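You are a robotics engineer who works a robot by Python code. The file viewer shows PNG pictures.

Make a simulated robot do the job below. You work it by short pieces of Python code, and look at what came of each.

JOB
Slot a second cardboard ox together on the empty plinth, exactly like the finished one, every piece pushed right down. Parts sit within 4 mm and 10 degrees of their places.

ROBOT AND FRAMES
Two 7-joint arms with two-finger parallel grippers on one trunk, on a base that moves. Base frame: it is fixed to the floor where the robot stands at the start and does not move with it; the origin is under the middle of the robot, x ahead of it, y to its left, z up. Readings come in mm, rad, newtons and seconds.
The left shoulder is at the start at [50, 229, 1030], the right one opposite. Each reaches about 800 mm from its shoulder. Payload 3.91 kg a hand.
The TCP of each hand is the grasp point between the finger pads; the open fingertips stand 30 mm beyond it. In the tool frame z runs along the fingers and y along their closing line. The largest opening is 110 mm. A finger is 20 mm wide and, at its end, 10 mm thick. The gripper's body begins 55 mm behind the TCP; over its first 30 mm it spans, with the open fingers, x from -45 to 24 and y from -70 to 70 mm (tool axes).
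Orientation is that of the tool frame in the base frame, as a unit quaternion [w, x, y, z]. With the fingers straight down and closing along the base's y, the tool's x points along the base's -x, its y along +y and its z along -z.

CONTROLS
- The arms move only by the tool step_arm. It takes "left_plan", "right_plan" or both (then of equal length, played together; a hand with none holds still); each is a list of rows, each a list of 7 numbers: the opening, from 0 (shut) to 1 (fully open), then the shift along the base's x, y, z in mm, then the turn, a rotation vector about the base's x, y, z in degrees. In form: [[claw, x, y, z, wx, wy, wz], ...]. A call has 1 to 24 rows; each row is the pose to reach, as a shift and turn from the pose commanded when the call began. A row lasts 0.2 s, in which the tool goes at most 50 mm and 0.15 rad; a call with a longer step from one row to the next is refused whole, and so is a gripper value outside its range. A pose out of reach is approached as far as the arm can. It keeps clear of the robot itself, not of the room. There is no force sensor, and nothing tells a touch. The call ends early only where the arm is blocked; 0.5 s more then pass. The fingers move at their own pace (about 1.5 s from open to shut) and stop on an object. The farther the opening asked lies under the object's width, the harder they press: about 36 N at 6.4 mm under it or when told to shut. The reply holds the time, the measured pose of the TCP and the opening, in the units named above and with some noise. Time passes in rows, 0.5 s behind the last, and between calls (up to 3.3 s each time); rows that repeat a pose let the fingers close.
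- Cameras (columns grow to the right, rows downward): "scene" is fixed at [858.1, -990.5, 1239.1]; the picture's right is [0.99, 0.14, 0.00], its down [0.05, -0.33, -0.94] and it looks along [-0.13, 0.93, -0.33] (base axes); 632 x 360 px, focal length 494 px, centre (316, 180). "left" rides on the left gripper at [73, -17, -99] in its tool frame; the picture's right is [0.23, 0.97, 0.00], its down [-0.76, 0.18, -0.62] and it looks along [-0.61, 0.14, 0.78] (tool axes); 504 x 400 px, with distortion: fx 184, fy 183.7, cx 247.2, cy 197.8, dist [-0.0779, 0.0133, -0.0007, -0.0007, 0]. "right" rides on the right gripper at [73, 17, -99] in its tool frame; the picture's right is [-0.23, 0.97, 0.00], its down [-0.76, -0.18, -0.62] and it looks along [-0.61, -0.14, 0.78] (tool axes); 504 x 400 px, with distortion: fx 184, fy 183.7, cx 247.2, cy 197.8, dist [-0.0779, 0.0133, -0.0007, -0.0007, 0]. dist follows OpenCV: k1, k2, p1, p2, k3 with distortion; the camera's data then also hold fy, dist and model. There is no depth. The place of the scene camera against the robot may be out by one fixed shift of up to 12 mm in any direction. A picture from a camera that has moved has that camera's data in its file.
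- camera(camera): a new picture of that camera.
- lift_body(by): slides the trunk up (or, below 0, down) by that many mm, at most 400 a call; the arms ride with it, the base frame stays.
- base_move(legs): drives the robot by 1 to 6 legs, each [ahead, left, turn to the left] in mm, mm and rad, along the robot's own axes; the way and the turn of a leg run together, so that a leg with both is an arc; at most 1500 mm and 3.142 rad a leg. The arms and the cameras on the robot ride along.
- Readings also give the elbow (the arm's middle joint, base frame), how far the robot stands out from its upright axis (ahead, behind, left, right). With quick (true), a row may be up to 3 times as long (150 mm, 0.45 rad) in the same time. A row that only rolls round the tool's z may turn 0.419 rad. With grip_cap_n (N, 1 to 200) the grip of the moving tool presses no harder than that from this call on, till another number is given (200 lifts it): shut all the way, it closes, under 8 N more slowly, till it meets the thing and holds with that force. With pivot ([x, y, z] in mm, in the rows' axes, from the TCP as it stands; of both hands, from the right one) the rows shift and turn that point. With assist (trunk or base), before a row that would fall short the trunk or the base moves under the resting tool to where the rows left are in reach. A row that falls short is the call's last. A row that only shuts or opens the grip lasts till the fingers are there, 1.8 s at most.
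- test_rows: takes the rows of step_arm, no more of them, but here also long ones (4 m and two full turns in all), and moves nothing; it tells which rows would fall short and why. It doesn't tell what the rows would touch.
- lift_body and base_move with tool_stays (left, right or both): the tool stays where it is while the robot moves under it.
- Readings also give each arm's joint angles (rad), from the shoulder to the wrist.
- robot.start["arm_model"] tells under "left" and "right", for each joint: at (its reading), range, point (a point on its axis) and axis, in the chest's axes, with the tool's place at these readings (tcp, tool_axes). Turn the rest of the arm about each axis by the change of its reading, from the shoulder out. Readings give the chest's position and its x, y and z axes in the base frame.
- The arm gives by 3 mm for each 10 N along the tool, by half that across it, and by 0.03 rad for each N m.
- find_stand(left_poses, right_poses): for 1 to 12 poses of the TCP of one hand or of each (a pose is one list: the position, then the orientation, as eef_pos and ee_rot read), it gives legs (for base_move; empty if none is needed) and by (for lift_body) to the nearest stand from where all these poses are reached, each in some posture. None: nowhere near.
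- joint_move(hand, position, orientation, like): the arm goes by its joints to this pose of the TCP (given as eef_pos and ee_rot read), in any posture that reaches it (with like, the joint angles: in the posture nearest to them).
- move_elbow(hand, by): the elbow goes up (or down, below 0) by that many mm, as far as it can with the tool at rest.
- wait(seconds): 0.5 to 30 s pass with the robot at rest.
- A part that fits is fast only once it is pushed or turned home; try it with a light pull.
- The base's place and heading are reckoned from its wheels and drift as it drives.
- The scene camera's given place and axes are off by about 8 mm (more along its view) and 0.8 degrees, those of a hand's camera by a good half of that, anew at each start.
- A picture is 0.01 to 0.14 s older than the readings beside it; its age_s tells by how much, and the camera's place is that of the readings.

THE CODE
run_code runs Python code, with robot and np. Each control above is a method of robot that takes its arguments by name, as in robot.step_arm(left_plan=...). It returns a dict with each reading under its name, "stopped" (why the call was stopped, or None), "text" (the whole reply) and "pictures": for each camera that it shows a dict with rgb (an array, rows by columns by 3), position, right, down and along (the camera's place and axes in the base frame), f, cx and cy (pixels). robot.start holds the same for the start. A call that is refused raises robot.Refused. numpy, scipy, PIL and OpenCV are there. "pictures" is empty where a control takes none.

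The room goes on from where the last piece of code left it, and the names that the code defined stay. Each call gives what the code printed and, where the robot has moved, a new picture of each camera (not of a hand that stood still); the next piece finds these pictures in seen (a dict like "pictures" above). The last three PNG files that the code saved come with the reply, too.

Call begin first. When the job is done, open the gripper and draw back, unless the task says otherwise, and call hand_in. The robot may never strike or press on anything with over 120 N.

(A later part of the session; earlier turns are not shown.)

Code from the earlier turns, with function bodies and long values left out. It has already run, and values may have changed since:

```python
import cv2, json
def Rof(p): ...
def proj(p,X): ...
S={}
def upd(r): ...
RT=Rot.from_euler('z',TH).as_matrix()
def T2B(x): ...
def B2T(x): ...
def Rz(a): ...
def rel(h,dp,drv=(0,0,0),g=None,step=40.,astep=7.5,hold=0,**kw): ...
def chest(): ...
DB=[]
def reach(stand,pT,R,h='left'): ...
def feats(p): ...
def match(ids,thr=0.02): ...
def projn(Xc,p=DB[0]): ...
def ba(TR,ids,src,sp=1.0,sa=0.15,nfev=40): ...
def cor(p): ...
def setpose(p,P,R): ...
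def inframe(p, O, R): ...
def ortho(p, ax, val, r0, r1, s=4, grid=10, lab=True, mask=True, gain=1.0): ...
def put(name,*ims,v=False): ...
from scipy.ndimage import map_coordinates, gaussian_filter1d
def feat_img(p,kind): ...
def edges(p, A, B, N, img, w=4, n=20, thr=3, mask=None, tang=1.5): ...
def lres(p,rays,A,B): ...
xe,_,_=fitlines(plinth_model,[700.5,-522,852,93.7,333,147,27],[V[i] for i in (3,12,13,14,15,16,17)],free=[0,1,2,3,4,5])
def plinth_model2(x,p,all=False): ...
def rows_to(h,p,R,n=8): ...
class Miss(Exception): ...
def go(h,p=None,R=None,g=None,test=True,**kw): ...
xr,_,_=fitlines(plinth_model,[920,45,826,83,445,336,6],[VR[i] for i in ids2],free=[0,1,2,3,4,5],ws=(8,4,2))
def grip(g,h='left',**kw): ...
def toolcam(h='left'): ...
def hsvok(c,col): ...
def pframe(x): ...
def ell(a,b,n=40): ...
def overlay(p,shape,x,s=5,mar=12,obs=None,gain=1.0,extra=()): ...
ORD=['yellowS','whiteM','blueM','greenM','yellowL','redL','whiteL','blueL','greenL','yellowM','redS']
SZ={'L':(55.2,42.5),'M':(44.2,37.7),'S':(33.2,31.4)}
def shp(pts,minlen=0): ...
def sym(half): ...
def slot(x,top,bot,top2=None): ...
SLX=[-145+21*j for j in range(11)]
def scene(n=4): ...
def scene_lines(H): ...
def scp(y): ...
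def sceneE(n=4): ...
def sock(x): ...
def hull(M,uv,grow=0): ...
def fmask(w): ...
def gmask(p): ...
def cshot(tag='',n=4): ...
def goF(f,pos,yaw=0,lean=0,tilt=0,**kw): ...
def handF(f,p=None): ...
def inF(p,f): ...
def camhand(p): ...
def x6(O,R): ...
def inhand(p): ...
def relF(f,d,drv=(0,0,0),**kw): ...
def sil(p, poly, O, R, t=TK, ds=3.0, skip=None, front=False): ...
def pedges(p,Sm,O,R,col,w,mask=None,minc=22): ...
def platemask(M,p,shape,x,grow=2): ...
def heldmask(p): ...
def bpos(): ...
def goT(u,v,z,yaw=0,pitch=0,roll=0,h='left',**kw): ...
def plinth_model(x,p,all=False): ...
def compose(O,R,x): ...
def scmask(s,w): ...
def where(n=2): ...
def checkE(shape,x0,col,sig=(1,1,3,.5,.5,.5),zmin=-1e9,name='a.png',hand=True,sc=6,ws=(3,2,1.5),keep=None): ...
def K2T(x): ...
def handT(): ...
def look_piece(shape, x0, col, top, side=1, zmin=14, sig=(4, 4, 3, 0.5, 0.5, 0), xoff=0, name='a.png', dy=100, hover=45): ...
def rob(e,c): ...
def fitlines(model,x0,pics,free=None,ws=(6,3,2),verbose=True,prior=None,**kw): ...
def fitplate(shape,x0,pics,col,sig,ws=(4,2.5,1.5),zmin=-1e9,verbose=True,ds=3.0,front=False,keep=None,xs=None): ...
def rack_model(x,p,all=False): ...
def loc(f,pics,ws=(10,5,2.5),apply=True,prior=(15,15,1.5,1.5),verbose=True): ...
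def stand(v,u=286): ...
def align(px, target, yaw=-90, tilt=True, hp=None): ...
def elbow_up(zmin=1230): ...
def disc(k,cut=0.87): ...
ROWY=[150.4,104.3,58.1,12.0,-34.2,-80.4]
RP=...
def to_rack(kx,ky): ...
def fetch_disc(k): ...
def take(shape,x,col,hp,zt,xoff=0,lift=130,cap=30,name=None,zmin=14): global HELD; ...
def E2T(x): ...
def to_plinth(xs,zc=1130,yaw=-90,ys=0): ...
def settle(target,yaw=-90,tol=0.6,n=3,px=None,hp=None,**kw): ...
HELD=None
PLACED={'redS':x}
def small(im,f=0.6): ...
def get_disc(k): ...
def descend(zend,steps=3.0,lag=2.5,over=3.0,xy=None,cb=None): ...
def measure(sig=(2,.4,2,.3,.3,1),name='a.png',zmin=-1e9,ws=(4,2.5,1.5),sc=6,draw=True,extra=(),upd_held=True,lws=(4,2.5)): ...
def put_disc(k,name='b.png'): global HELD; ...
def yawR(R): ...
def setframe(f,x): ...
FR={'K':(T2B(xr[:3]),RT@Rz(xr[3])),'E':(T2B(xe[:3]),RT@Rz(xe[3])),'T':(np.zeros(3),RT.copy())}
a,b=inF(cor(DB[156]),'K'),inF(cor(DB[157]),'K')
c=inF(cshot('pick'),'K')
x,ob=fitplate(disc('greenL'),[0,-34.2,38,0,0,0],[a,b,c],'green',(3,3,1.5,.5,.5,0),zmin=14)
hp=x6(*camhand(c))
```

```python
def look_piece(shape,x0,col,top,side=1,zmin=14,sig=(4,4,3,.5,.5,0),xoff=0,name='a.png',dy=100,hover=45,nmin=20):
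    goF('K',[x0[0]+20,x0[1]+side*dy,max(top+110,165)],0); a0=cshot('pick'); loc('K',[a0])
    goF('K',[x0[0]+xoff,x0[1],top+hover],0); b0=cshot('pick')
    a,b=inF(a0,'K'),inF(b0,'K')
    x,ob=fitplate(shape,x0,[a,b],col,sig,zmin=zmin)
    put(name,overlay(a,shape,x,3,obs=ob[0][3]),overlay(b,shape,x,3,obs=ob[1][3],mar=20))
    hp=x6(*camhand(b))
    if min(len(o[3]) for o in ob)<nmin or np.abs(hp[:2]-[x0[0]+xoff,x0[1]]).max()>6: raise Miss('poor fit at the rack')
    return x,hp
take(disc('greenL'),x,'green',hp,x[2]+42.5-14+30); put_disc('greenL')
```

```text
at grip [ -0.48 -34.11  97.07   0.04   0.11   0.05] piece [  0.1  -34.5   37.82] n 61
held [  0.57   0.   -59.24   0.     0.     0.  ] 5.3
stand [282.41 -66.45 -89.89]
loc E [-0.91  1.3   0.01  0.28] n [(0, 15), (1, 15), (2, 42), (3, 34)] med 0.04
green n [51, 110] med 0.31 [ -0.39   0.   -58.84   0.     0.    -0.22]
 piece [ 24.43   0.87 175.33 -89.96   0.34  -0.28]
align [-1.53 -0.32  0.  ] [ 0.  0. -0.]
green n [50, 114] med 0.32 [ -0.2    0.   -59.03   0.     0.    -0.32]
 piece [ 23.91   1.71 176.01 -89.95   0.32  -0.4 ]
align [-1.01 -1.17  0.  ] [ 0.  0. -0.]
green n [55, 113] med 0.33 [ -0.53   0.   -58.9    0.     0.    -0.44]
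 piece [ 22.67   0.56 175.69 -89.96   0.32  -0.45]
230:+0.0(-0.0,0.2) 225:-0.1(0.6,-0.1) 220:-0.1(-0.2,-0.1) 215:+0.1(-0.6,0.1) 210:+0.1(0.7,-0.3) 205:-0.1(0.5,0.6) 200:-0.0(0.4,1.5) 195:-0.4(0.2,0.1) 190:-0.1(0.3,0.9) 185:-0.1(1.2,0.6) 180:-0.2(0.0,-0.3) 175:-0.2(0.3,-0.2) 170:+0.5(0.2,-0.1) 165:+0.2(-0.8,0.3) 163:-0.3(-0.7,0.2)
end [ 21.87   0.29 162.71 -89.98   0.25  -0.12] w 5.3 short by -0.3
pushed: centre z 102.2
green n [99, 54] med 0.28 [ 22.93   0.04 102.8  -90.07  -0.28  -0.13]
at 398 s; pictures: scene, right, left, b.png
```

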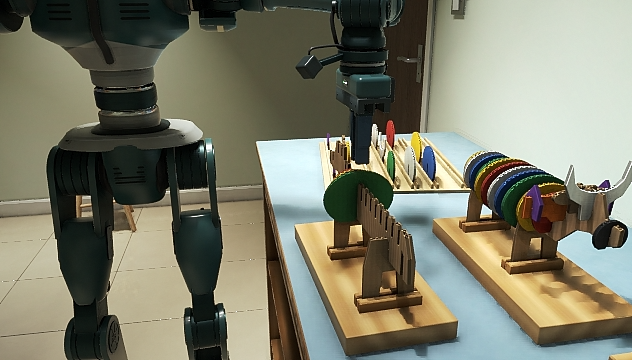

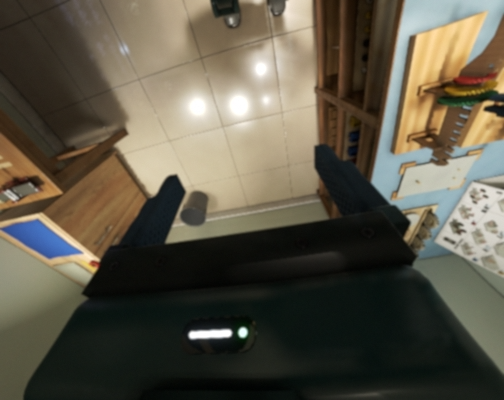

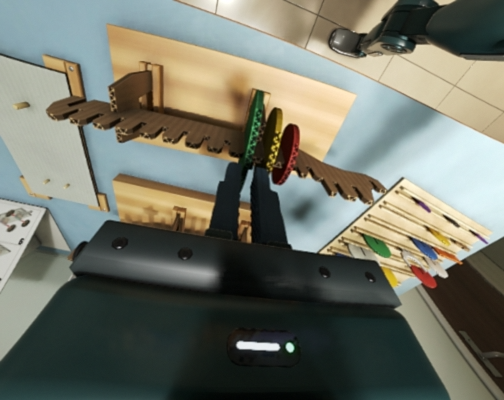

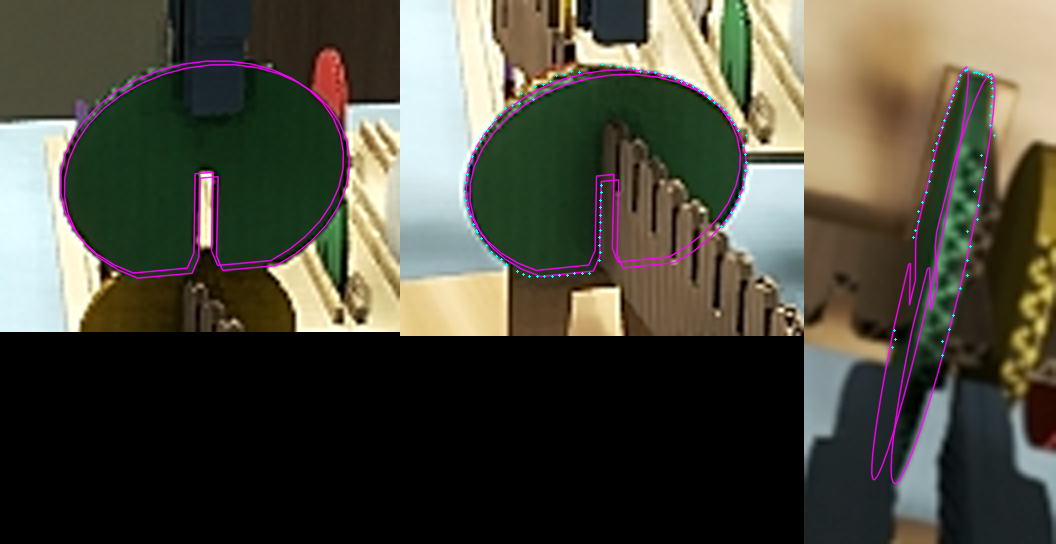

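```python
get_disc('blueL'); put_disc('blueL')
```

```text
stand [287.78 201.81 -89.93]
loc K [ 0.54 -3.55  0.   -0.01] n [(1, 41), (2, 31)] med 0.11
blue n [82, 82] med 0.18 [-142.34  -78.9    40.2    -0.02    0.31    0.  ]
left T [ 977.96 -103.79  961.1 ] rpy [83.12  0.22  0.26] w 30.3 q [0.998, 1.557, -1.429, 1.093, -1.363, 1.185, -0.644] elb [ 825.01  132.48 1260.2 ]
at grip [-141.49  -79.01   97.27   -0.29    0.23    0.37] piece [-142.23  -79.44   40.14] n 73
held [ -0.74   0.   -57.13   0.     0.     0.  ] 5.5
stand [283.46 -88.07 -89.86]
loc E [-0.12  2.15  0.76  0.16] n [(0, 16), (1, 16), (2, 42), (3, 32)] med 0.05
blue n [58, 120] med 0.32 [ -0.83   0.   -59.67   0.     0.    -0.07]
 piece [  0.23   2.02 171.78 -90.38   0.15   0.25]
align [ 1.67 -1.42  0.  ] [-0.  0.  0.]
blue n [56, 114] med 0.30 [ -1.19   0.   -59.96   0.     0.    -0.14]
 piece [  2.04   0.59 170.49 -90.38   0.14   0.24]
225:+0.8(-0.3,0.5) 220:+0.8(-0.4,0.4) 215:+0.7(-0.3,0.7) 210:+1.3(-0.1,0.5) 205:+0.7(-0.1,-0.4) 200:+0.2(-0.4,-0.4) 195:-0.4(0.1,-0.4) 190:-0.2(0.8,-0.7) 185:-0.1(-0.3,0.4) 180:-0.2(-0.3,0.3) 175:+0.6(0.9,-0.8) 170:-0.3(0.2,0.5) 165:-0.0(-0.0,0.6) 164:+0.3(-0.1,0.4)
end [  1.67  -0.56 164.39 -90.41   0.09   0.38] w 5.5 short by 0.3
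pushed: centre z 102.4
blue n [96, 61] med 0.30 [  1.9    0.6  103.08 -90.18  -0.05  -0.12]
at 444 s; pictures: scene, right, left, a.png, b.png
```

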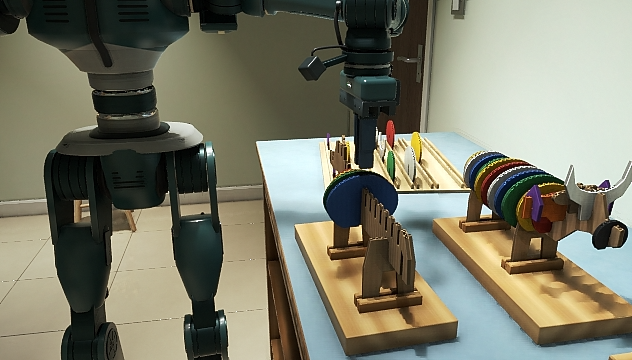

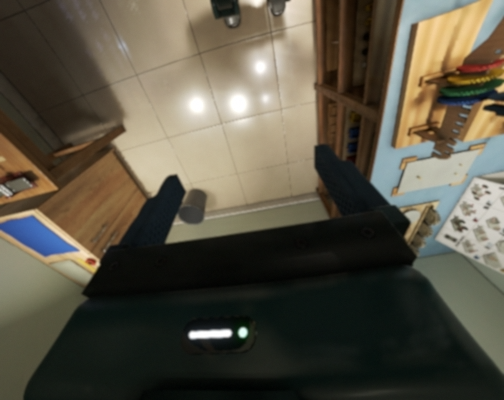

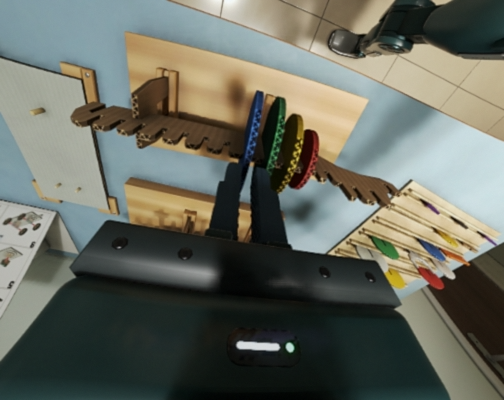

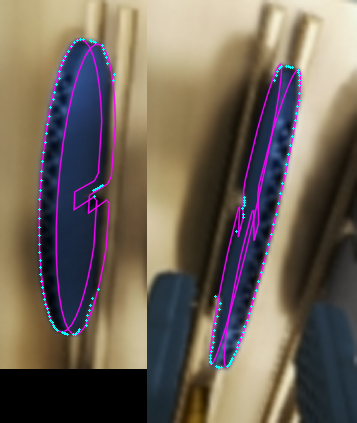

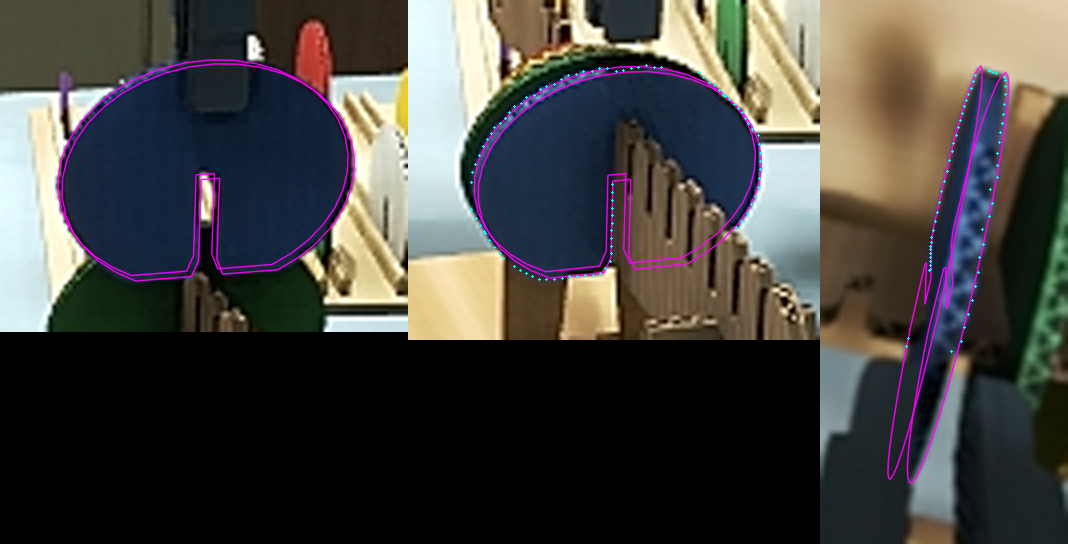

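```python
def fetch_disc(k):
    kx,row=RP[k];ky=ROWY[row];a,b=SZ[k[-1]];zc=0.87*b+0.6
    to_rack(kx,ky)
    x,hp=look_piece(disc(k),[kx,ky,zc,0,0,0],k[:-1],zc+b,side=1 if row>2 else -1,sig=(3,3,.2,.5,.5,0),dy=80,hover=55,nmin=12)
    return x,hp
get_disc('whiteL')
```

```text
stand [285.61 230.86 -89.86]
loc K [ 1.23 -0.91  0.    0.22] n [(1, 36), (2, 24)] med 0.10
white n [44, 20] med 0.30 [-141.72  -35.4    37.56    0.17   -0.01    0.  ]
at grip [-141.54  -35.59   95.73    0.23   -0.03    0.11] piece [-141.9   -35.87   37.56] n 15
held [ -0.36   0.   -58.18   0.     0.     0.  ] 5.4
at 460 s; pictures: scene, right, left, a.png
```

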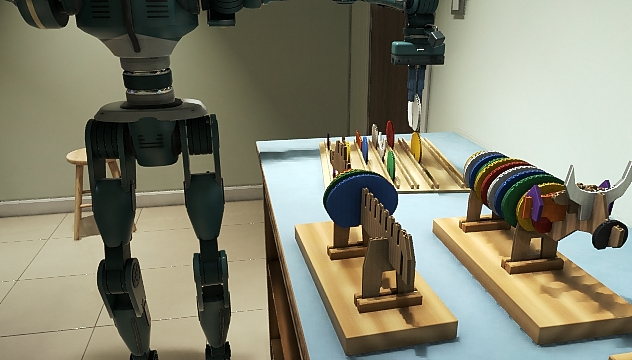

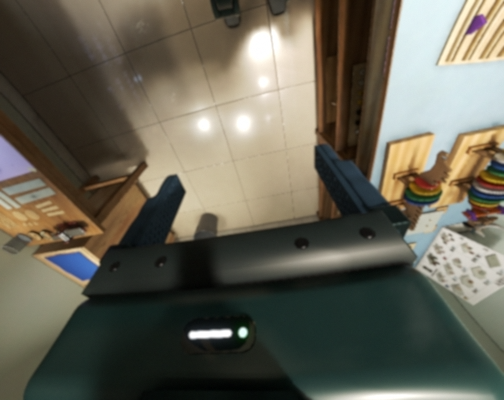

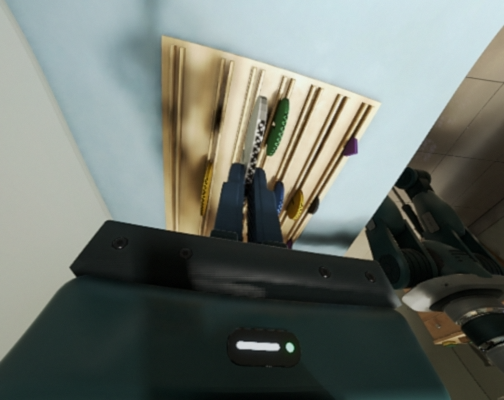

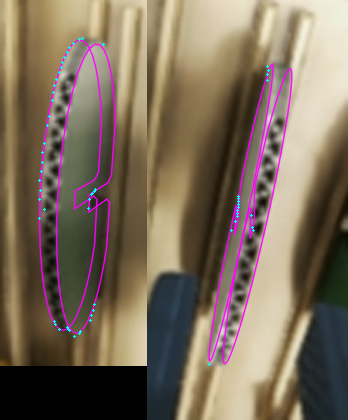

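```python
import inspect
_hs=hsvok
def pedges(p,Sm,O,R,col,w,mask=None,minc=22):
    if not len(Sm): return np.zeros((0,12)),np.zeros((0,2))
    X=O+Sm[:,:3]@R.T; Tn=Sm[:,3:6]@R.T; No=Sm[:,6:9]@R.T
    Xc=(X-p['position'])@Rof(p); ok=(Xc[:,2]>20)&(np.hypot(Xc[:,0],Xc[:,1])<2.0*Xc[:,2])
    uv=proj(p,X);t=proj(p,X+Tn*.5)-uv;t/=np.linalg.norm(t,axis=1)[:,None]+1e-12
    nn=np.c_[-t[:,1],t[:,0]];nn*=np.sign(np.sum(nn*(proj(p,X+No*.5)-uv),1))[:,None]
    ss=np.arange(-w-2,w+2.01,.25)
    P=uv[:,None,None]+ss[None,:,None,None]*nn[:,None,None]+np.linspace(-.7,.7,3)[None,None,:,None]*t[:,None,None]
    H,W=p['rgb'].shape[:2]
    ok&=(P[...,0].min((1,2))>1)&(P[...,1].min((1,2))>1)&(P[...,0].max((1,2))<W-2)&(P[...,1].max((1,2))<H-2)
    P=np.nan_to_num(np.clip(P,0,[W-1,H-1]))
    M=mask if mask is not None else (gmask(p) if ('dist' in p or 'mask' in p) else None)
    if M is not None: ok&=M[P[...,1].astype(int),P[...,0].astype(int)].min((1,2))>0
    im=p['rgb'].astype(np.float32)
    pr=np.stack([map_coordinates(im[...,k],[P[...,1],P[...,0]],order=1).mean(2) for k in range(3)],-1)
    g=gaussian_filter1d(pr,2.5,order=1,axis=1)*4; gm=np.linalg.norm(g,axis=2)
    ins=np.roll(pr,6,1); outs=np.roll(pr,-6,1)
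    sc=gm*hsvok(ins,col)*np.where(hsvok(outs,col),0.0 if col not in('brown','white',None) else 0.6,1)*np.exp(-.5*(ss/w)**2)
    sc[:,:8]=0;sc[:,-8:]=0
    j=np.clip(np.argmax(sc,1),1,len(ss)-2);a=np.arange(len(j))
    for _ in range(3): j=np.clip(j+(gm[a,j+1]>gm[a,j])-1*(gm[a,j-1]>gm[a,j]),1,len(ss)-2)
    ok&=(sc.max(1)>0)&(gm[a,j]>=gm[a,j-1])&(gm[a,j]>=gm[a,j+1])&(j>7)&(j<len(ss)-8)&(np.linalg.norm(ins[a,j]-outs[a,j],axis=1)>minc)
    d=.5*(gm[a,j-1]-gm[a,j+1])/(gm[a,j-1]-2*gm[a,j]+gm[a,j+1]-1e-9)
    e=uv+(ss[j]+np.clip(d,-1,1)*.25)[:,None]*nn
    return np.c_[Sm,nn][ok],e[ok]
put_disc('whiteL')
```

```text
go miss left [-3.08  0.84  3.3 ] 0.4
stand [ 280.33 -105.76  -90.71]
loc E [-0.82  1.99 -1.33 -0.2 ] n [(0, 16), (1, 16), (2, 42), (3, 28)] med 0.05
white n [70, 114] med 0.41 [ -0.88   0.   -58.71   0.     0.    -0.05]
 piece [-18.39   1.32 172.41 -90.15  -0.04  -0.05]
align [-0.71 -0.68  0.  ] [ 0. -0.  0.]
white n [72, 116] med 0.42 [ -1.28   0.   -58.4    0.     0.    -0.08]
 piece [-18.81   0.6  172.51 -90.16   0.01  -0.05]
226:-0.2(0.3,0.0) 221:-0.0(0.2,0.4) 216:-0.0(0.4,0.6) 211:-0.1(0.2,0.5) 206:-0.4(0.3,0.3) 201:-0.4(-0.0,0.2) 196:-0.3(0.5,0.5) 191:-0.3(0.4,0.8) 186:+0.5(0.4,-0.5) 181:-0.1(0.2,-0.4) 176:+0.7(0.5,-0.3) 171:+0.7(0.5,-0.0) 166:+0.7(0.5,0.0) 162:+0.5(0.4,-0.1)
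end [-18.67  -0.72 163.04 -90.19   0.    -0.01] w 5.4 short by 0.5
pushed: centre z 102.2
white n [93, 71] med 0.23 [-18.96   0.06 103.09 -90.32  -0.32  -0.12]
at 490 s; pictures: scene, right, left, b.png
```

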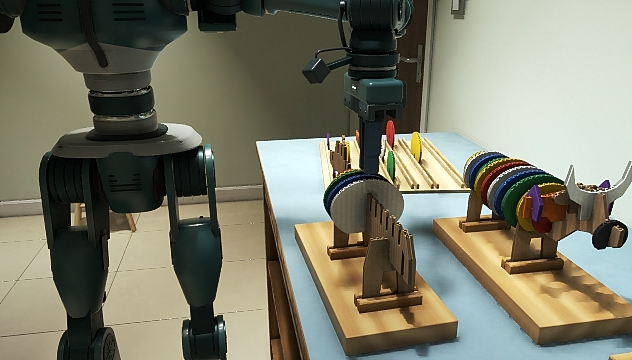

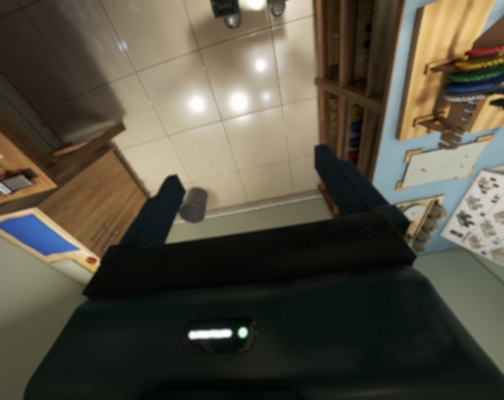

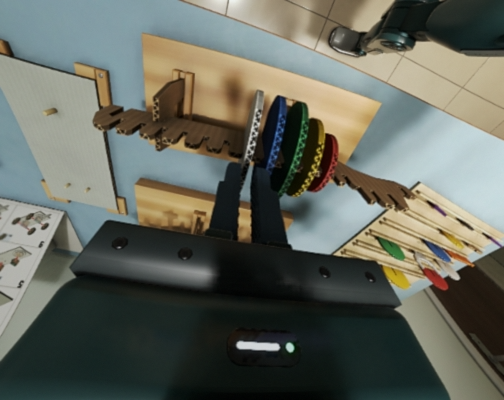

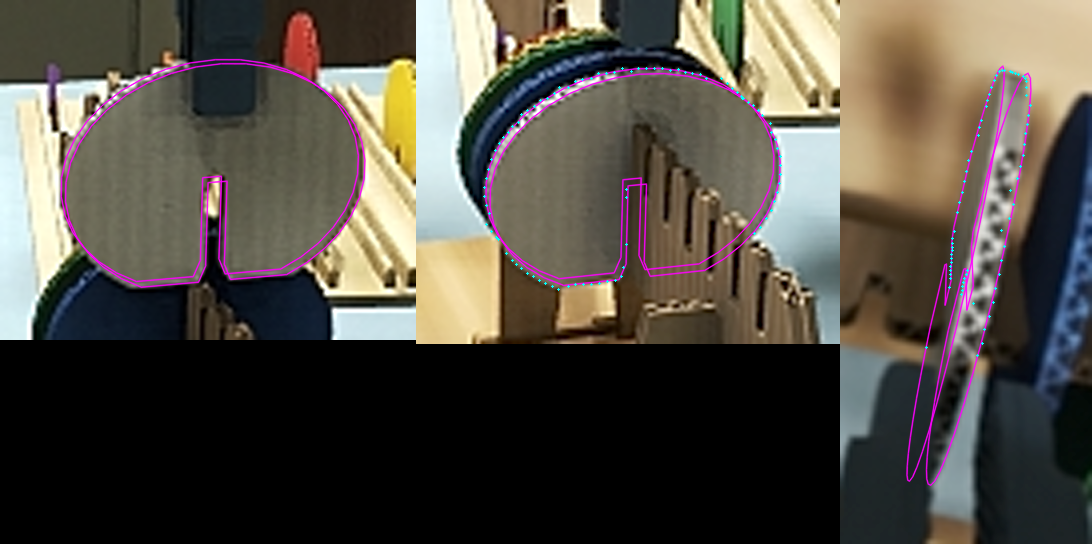

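```python
get_disc('redL'); put_disc('redL')
```

```text
stand [280.22 468.01 -90.36]
elbow 1228.6 -> 1243.7
loc K [-5.8  -1.19  0.    0.02] n [(0, 42), (2, 26)] med 0.09
red n [79, 76] med 0.17 [142.27 -33.63  37.64   0.16   0.26   0.  ]
at grip [141.98 -32.1   96.1    0.22   0.09  -0.08] piece [142.77 -33.53  37.74] n 73
held [  0.79   0.   -58.35   0.     0.     0.  ] 5.3
stand [ 293.06 -124.93  -89.93]
loc E [ 4.07 -0.19  0.36 -0.03] n [(0, 17), (1, 15), (2, 42), (3, 21)] med 0.05
red n [54, 115] med 0.32 [ -0.22   0.   -58.55   0.     0.     0.1 ]
 piece [-39.44   2.69 172.96 -90.27  -0.08  -0.21]
align [-0.66 -2.    0.  ] [ 0. -0.  0.]
red n [55, 115] med 0.34 [ -0.18   0.   -58.56   0.     0.     0.15]
 piece [-40.93   1.06 172.94 -90.29  -0.09  -0.19]
align [ 0.83 -0.37  0.  ] [ 0. -0.  0.]
red n [53, 117] med 0.34 [ -0.24   0.   -58.44   0.     0.     0.14]
 piece [-39.96   0.76 174.14 -90.28  -0.07  -0.17]
227:+0.2(0.2,-0.2) 222:+0.3(-0.0,-0.1) 217:+0.2(0.5,-1.3) 212:+0.2(0.8,-0.2) 207:+0.2(-0.1,0.1) 202:+0.2(-0.1,-0.2) 197:+0.2(0.2,-0.1) 192:+0.2(-0.4,1.1) 187:+1.0(-0.7,0.0) 182:+0.5(-0.8,0.1) 177:+0.2(-0.5,0.3) 172:-0.4(-0.3,0.9) 167:-0.6(0.2,-0.5) 163:-0.6(-0.9,-0.1)
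end [-40.92   0.64 161.9  -90.31  -0.02  -0.29] w 5.3 short by -0.6
pushed: centre z 102.4
red n [89, 53] med 0.35 [-40.3    0.59 102.76 -90.11   0.38  -0.03]
at 540 s; pictures: scene, right, left, a.png, b.png
```

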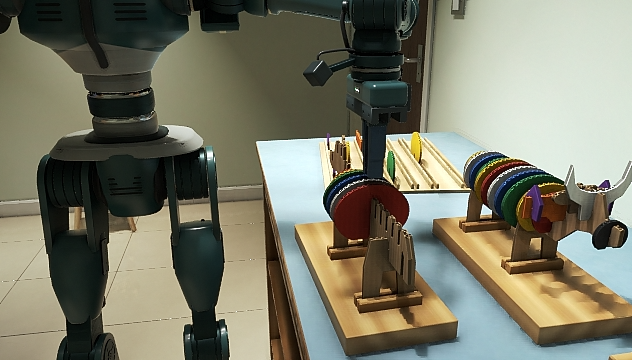

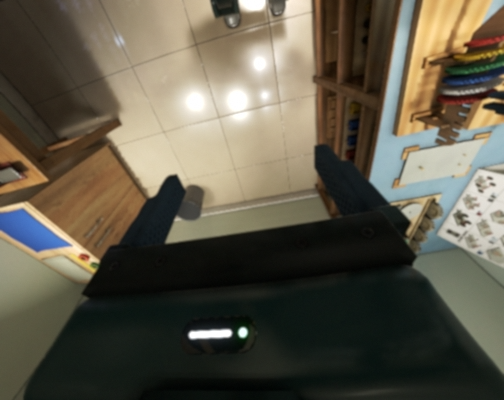

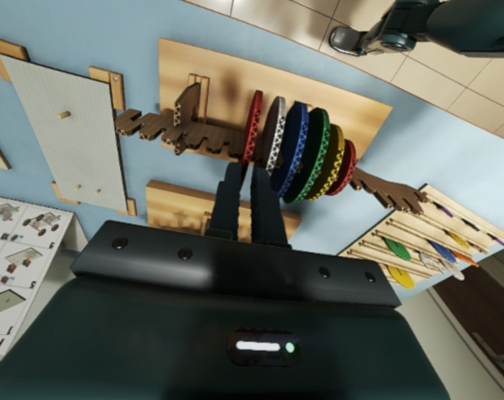

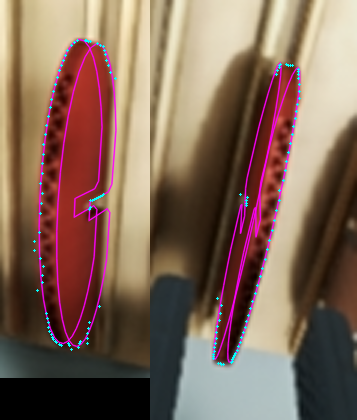

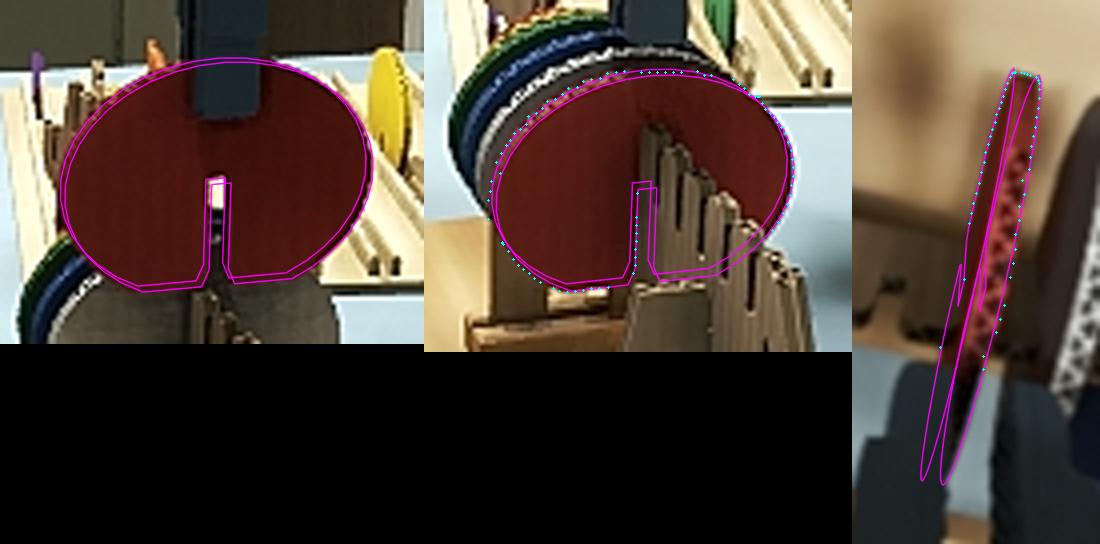

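```python
get_disc('yellowL'); put_disc('yellowL')
```

```text
elbow 1229.0 -> 1237.3
stand [280.88 289.32 -89.81]
go miss left [ 0.52 -1.09  5.84] 0.1
loc K [-2.23  0.56  0.   -0.42] n [(0, 19), (2, 41)] med 0.08
yellow n [70, 61] med 0.33 [  0.2  -82.06  37.53   0.38   0.43   0.  ]
at grip [  2.21 -82.76  94.4   -0.19  -0.19   0.08] piece [  0.61 -82.1   37.64] n 71
held [ -1.6    0.   -56.76   0.     0.     0.  ] 5.3
stand [ 285.53 -150.95  -90.42]
loc E [-2.87 -5.77 -0.67  0.22] n [(0, 17), (1, 14), (2, 42), (3, 18)] med 0.05
yellow n [55, 117] med 0.39 [ -3.08   0.   -57.62   0.     0.     0.05]
 piece [-60.52   0.63 171.85 -89.89  -0.16   0.18]
224:-0.6(-0.4,0.2) 219:-0.4(-1.0,0.7) 214:-0.5(0.6,0.3) 209:-0.6(-0.1,0.7) 204:-0.4(0.1,1.0) 199:-0.6(0.3,-0.0) 194:-0.6(0.3,0.1) 189:-1.0(0.1,0.1) 184:-1.4(-0.5,0.3) 179:-1.3(-0.2,0.3) 174:-1.3(-0.2,0.1) 169:-1.4(-0.2,0.4) 164:-1.3(-0.8,1.1) 162:-1.2(-0.8,1.0)
end [-61.72  -1.5  160.52 -89.93  -0.14   0.03] w 5.3 short by -1.2
pushed: centre z 102.9
yellow n [85, 47] med 0.31 [-61.81   1.07 102.93 -89.94   0.52  -0.11]
at 588 s; pictures: scene, right, left, a.png, b.png
```

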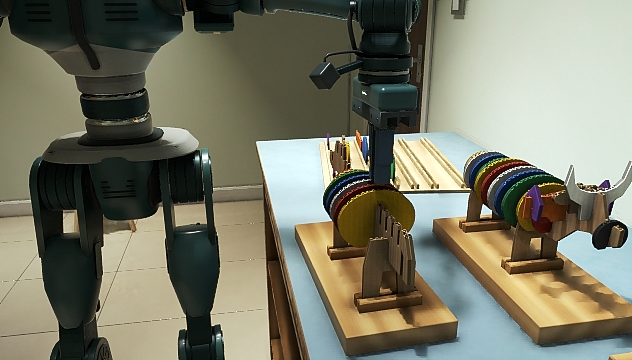

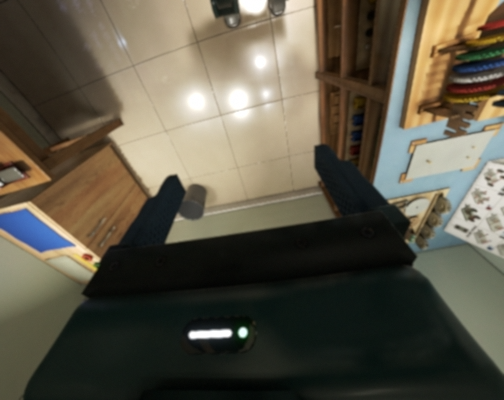

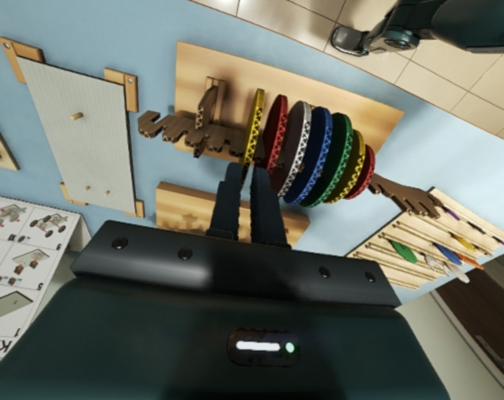

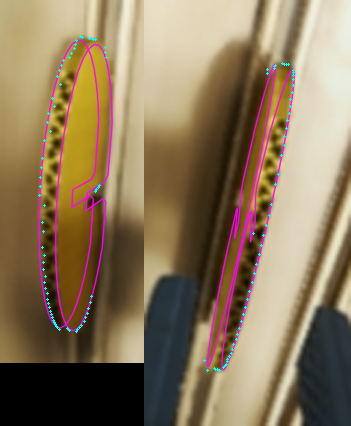

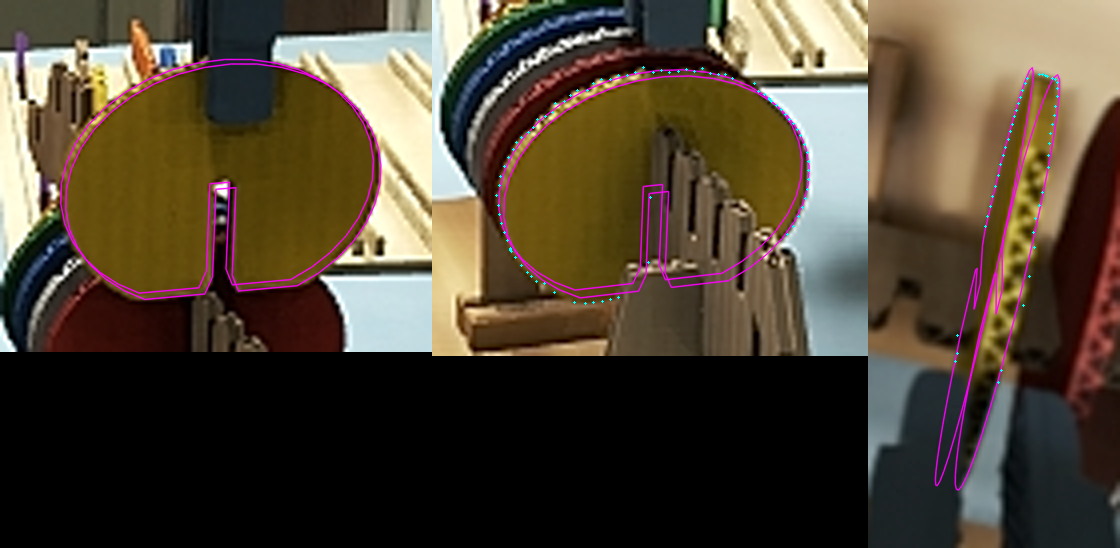

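```python
get_disc('greenM'); put_disc('greenM')
```

```text
stand [283.06 222.61 -89.13]
loc K [-4.15 -3.59  0.    0.18] n [(1, 26), (2, 21)] med 0.12
green n [58, 63] med 0.24 [-141.87   11.64   33.34    0.07    0.38    0.  ]
at grip [-140.82   13.55   89.42    0.23    0.04   -0.05] piece [-141.19   11.68   33.43] n 57
held [ -0.37   0.   -55.99   0.     0.     0.  ] 5.2
stand [ 282.87 -162.16  -89.54]
loc E [ 5.52  5.47 -0.54 -0.13] n [(0, 18), (1, 17), (2, 42), (3, 16)] med 0.05
green n [44, 92] med 0.30 [ -0.67   0.   -56.12   0.     0.    -0.04]
 piece [-81.31   0.33 169.84 -90.06  -0.1    0.05]
align [-0.79  0.46  0.  ] [-0. -0.  0.]
green n [43, 93] med 0.29 [ -1.05   0.   -56.08   0.     0.    -0.1 ]
 piece [-82.47   0.85 169.92 -90.05  -0.08   0.05]
221:+0.1(0.1,1.6) 216:+0.4(-0.1,-0.6) 211:+0.3(-0.7,-0.3) 206:+0.4(-0.5,0.0) 201:+0.4(-0.8,-0.1) 196:+0.3(-0.3,-0.3) 191:+0.2(-0.3,0.1) 186:+0.6(0.1,0.8) 181:+0.1(-0.0,1.4) 176:+0.0(-0.3,-0.0) 171:+0.6(-0.5,-0.1) 166:-0.1(-0.5,-0.1) 161:-0.6(-0.7,-0.1)
end [-82.73  -0.5  160.42 -90.07  -0.01   0.13] w 5.2 short by -0.6
green n [62, 39] med 0.36 [-82.07   0.24 102.68 -90.22  -0.01   0.03]
at 632 s; pictures: scene, right, left, a.png, b.png
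```

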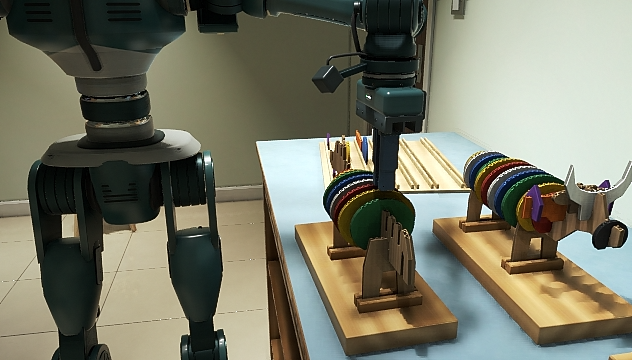

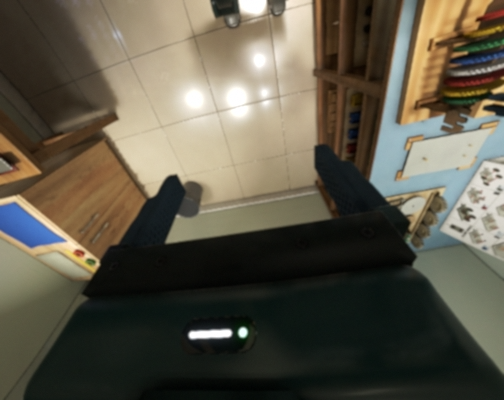

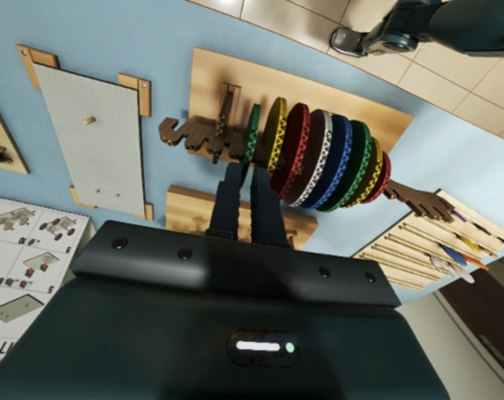

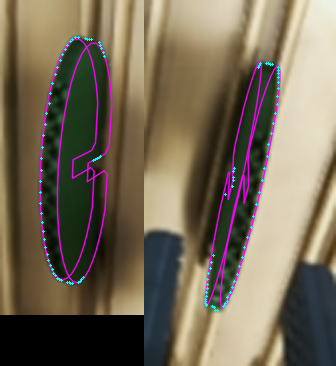

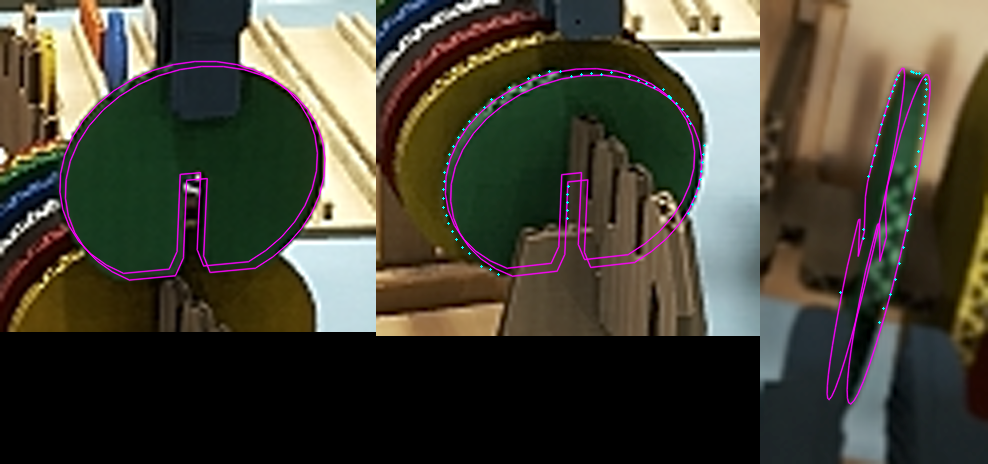

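```python
get_disc('blueM'); put_disc('blueM')
```

```text
elbow 1223.4 -> 1245.1
stand [288.97 374.27 -89.18]
loc K [-6.31  0.06  0.   -0.09] n [(0, 16), (2, 43)] med 0.05
blue n [67, 55] med 0.32 [ 0.21 57.58 33.47  0.29  0.54  0.  ]
at grip [ 1.27 57.82 89.97  0.16  0.07 -0.27] piece [ 1.13 57.85 33.56] n 53
held [ -0.15   0.   -56.41   0.     0.     0.  ] 5.5
stand [ 279.6  -182.25  -89.66]
loc E [ 3.8  -1.1  -0.56  0.1 ] n [(0, 14), (1, 16), (2, 42), (3, 14)] med 0.04
blue n [48, 93] med 0.27 [ -0.6    0.   -57.58   0.     0.    -0.03]
 piece [-102.59    1.17  168.96  -89.87    0.31   -0.03]
align [-0.51 -0.34  0.  ] [ 0.  0. -0.]
blue n [47, 95] med 0.24 [ -0.4    0.   -57.68   0.     0.    -0.03]
 piece [-102.46    1.12  168.77  -89.86    0.32   -0.1 ]
align [-0.64 -0.29  0.  ] [ 0.  0. -0.]
blue n [46, 93] med 0.33 [ -0.38   0.   -57.82   0.     0.    -0.05]
 piece [-103.71    0.28  168.59  -89.85    0.31   -0.08]
align [0.61 0.56 0.  ] [ 0.  0. -0.]
221:+1.0(0.6,0.6) 216:+0.2(0.3,0.0) 211:+0.5(0.4,0.3) 206:+0.4(0.3,0.4) 201:+0.1(-0.7,0.5) 196:+0.9(0.7,0.0) 191:-0.4(-0.7,-0.1) 186:-0.5(0.2,0.1) 181:+0.2(0.4,-0.5) 176:+0.4(-0.7,0.0) 171:+0.2(0.3,-0.2) 166:+0.2(0.5,-0.0) 162:+0.3(-0.0,0.0)
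end [-103.41    0.51  162.22  -89.89    0.37   -0.05] w 5.5 short by 0.3
blue n [63, 41] med 0.34 [-103.19    0.76  102.69  -90.12   -0.13    0.06]
at 679 s; pictures: scene, right, left, a.png, b.png
```

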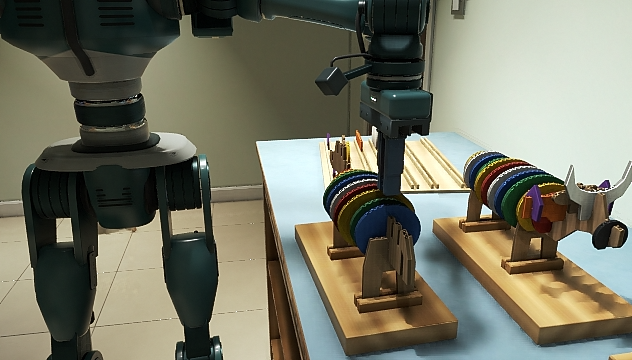

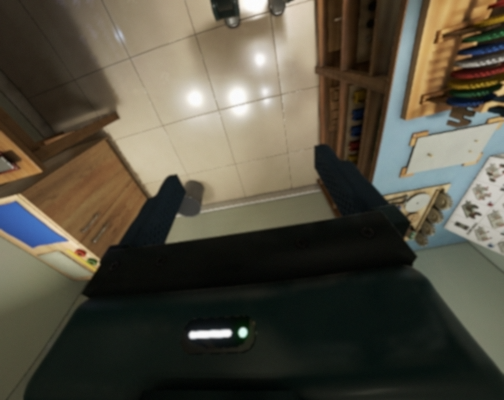

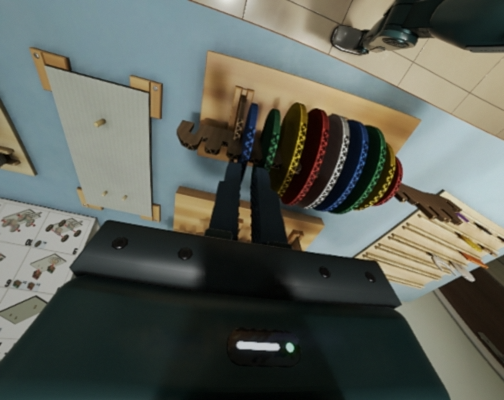

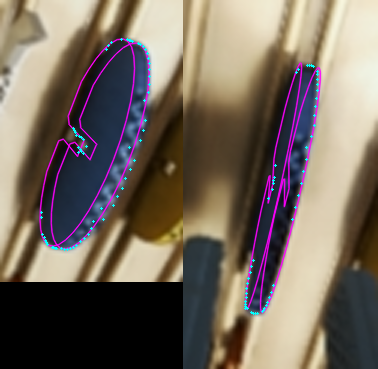

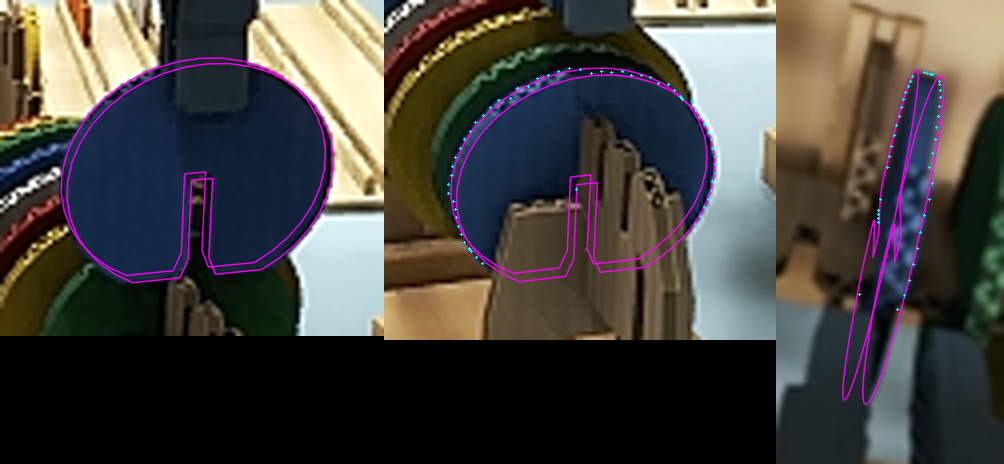

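```python
get_disc('whiteM'); put_disc('whiteM')
```

```text
elbow 1219.4 -> 1256.5
stand [291.29 513.71 -90.78]
loc K [-7.09 -2.42  0.    0.13] n [(0, 42), (2, 26)] med 0.10
white n [36, 56] med 0.29 [142.06  11.86  33.39   0.21   0.38   0.  ]
at grip [140.75  11.68  88.65  -0.38   0.04   0.24] piece [142.32  12.57  33.46] n 65
held [  1.57   0.   -55.19   0.     0.     0.  ] 5.3
stand [ 289.01 -213.85  -89.82]
loc E [5.45 0.41 0.47 0.16] n [(0, 16), (1, 16), (2, 42), (3, 10)] med 0.06
white n [56, 95] med 0.41 [  1.77   0.   -54.67   0.     0.    -0.18]
 piece [-122.67    2.09  168.96  -89.99    0.41    0.04]
align [-1.43 -1.21  0.  ] [-0.  0. -0.]
white n [55, 95] med 0.40 [  1.83   0.   -54.86   0.     0.    -0.26]
 piece [-123.66    1.35  169.04  -90.      0.34   -0.04]
align [-0.44 -0.47  0.  ] [0. 0. 0.]
white n [54, 93] med 0.36 [  1.84   0.   -54.55   0.     0.    -0.26]
 piece [-125.22    0.49  170.03  -90.02    0.41    0.01]
align [1.12 0.39 0.  ] [-0.  0.  0.]
219:+0.1(0.2,0.4) 214:-0.3(0.1,0.8) 209:-0.1(-0.1,-0.2) 204:-0.0(-0.2,-0.3) 199:+0.1(0.0,0.9) 194:+0.1(-0.4,-0.4) 189:+0.1(0.2,-0.6) 184:-0.4(0.6,0.1) 179:-0.2(0.7,0.3) 174:-0.2(-0.6,-0.5) 169:-0.0(-0.7,-0.2) 164:-0.1(0.7,-0.5) 161:-0.7(0.5,-0.5)
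end [-123.96    1.96  160.3   -90.02    0.4     0.2 ] w 5.3 short by -0.7
white n [83, 59] med 0.25 [-124.31    0.41  102.97  -90.36   -0.3     0.08]
at 729 s; pictures: scene, right, left, a.png, b.png
```

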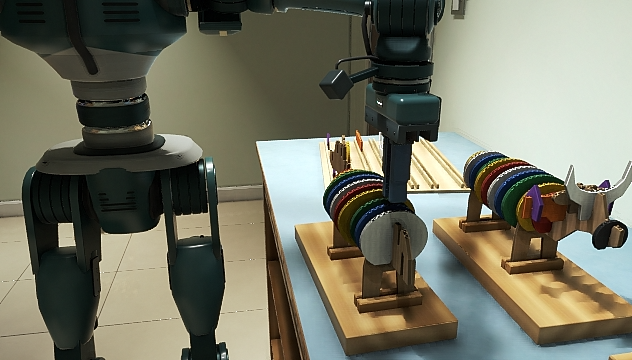

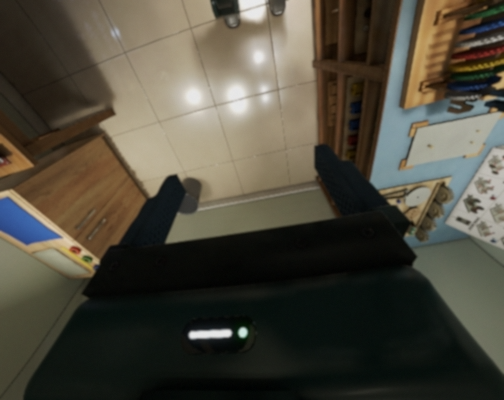

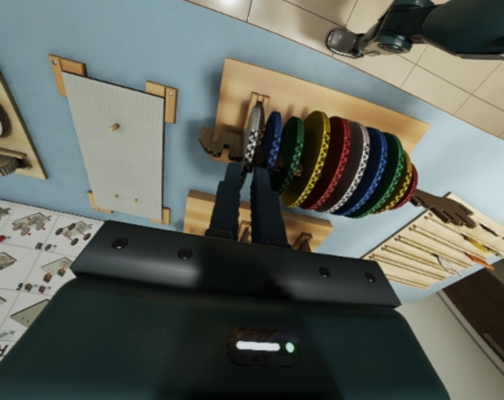

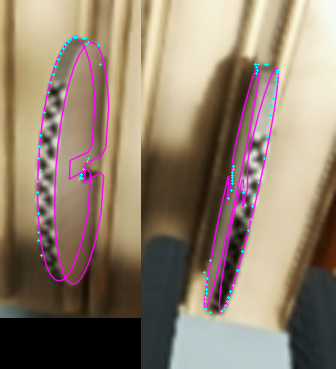

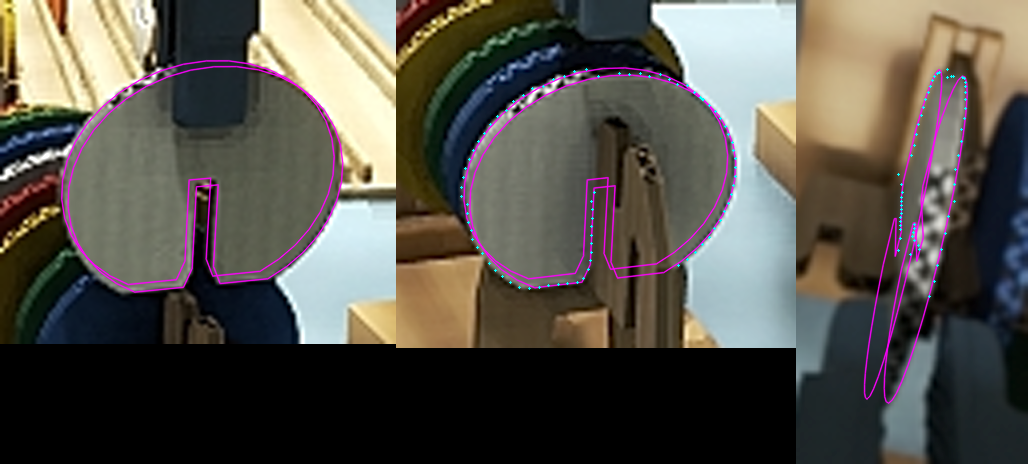

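```python
get_disc('yellowS'); put_disc('yellowS')
```

```text
stand [287.07 377.14 -90.09]
loc K [-2.9  -0.29  0.   -0.22] n [(0, 23), (2, 38)] med 0.06
yellow n [53, 53] med 0.27 [  0.08 103.79  27.9    0.27   0.24   0.  ]
at grip [  1.22 104.57  76.41   0.03   0.18   0.18] piece [ -0.14 103.84  27.92] n 54
held [ -1.37   0.   -48.49   0.     0.     0.  ] 5.4
stand [ 295.02 -226.82  -89.18]
loc E [ 4.73 -4.74  0.09  0.4 ] n [(0, 12), (1, 15), (2, 42), (3, 9)] med 0.03
yellow n [35, 67] med 0.24 [ -0.91   0.   -49.12   0.     0.    -0.13]
 piece [-143.63    2.17  162.64  -90.24   -0.03   -0.02]
align [-1.47 -1.23  0.  ] [ 0. -0.  0.]
yellow n [37, 67] med 0.26 [ -0.96   0.   -49.01   0.     0.    -0.16]
 piece [-145.24    0.74  162.27  -90.23   -0.03   -0.  ]
206:-0.4(-0.7,0.1) 201:-0.3(-0.8,0.1) 196:-0.6(-1.0,0.3) 191:-0.3(-0.7,0.4) 186:+0.4(-0.6,0.3) 181:-0.4(-0.5,1.4) 176:-0.9(-0.8,0.4) 171:-0.6(-0.9,-0.5) 166:-0.8(-1.0,-0.4) 161:-0.8(-0.4,0.6)
end [-145.52    0.43  160.46  -90.26   -0.01    0.13] w 5.4 short by -0.5
yellow n [72, 37] med 0.35 [-144.69    0.56  101.93  -89.97   -0.15    0.07]
Traceback (most recent call last):
  File "code68", line 1, in <module>
    get_disc('yellowS'); put_disc('yellowS')
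                         ~~~~~~~~^^^^^^^^^^^
  File "code56", line 42, in put_disc
    if abs(x[2]-103.5)>1.5: raise Miss('not seated?')
                            ^^^^^^^^^^^^^^^^^^^^^^^^^
Miss: not seated?
at 773 s; pictures: scene, right, left, a.png, b.png
```

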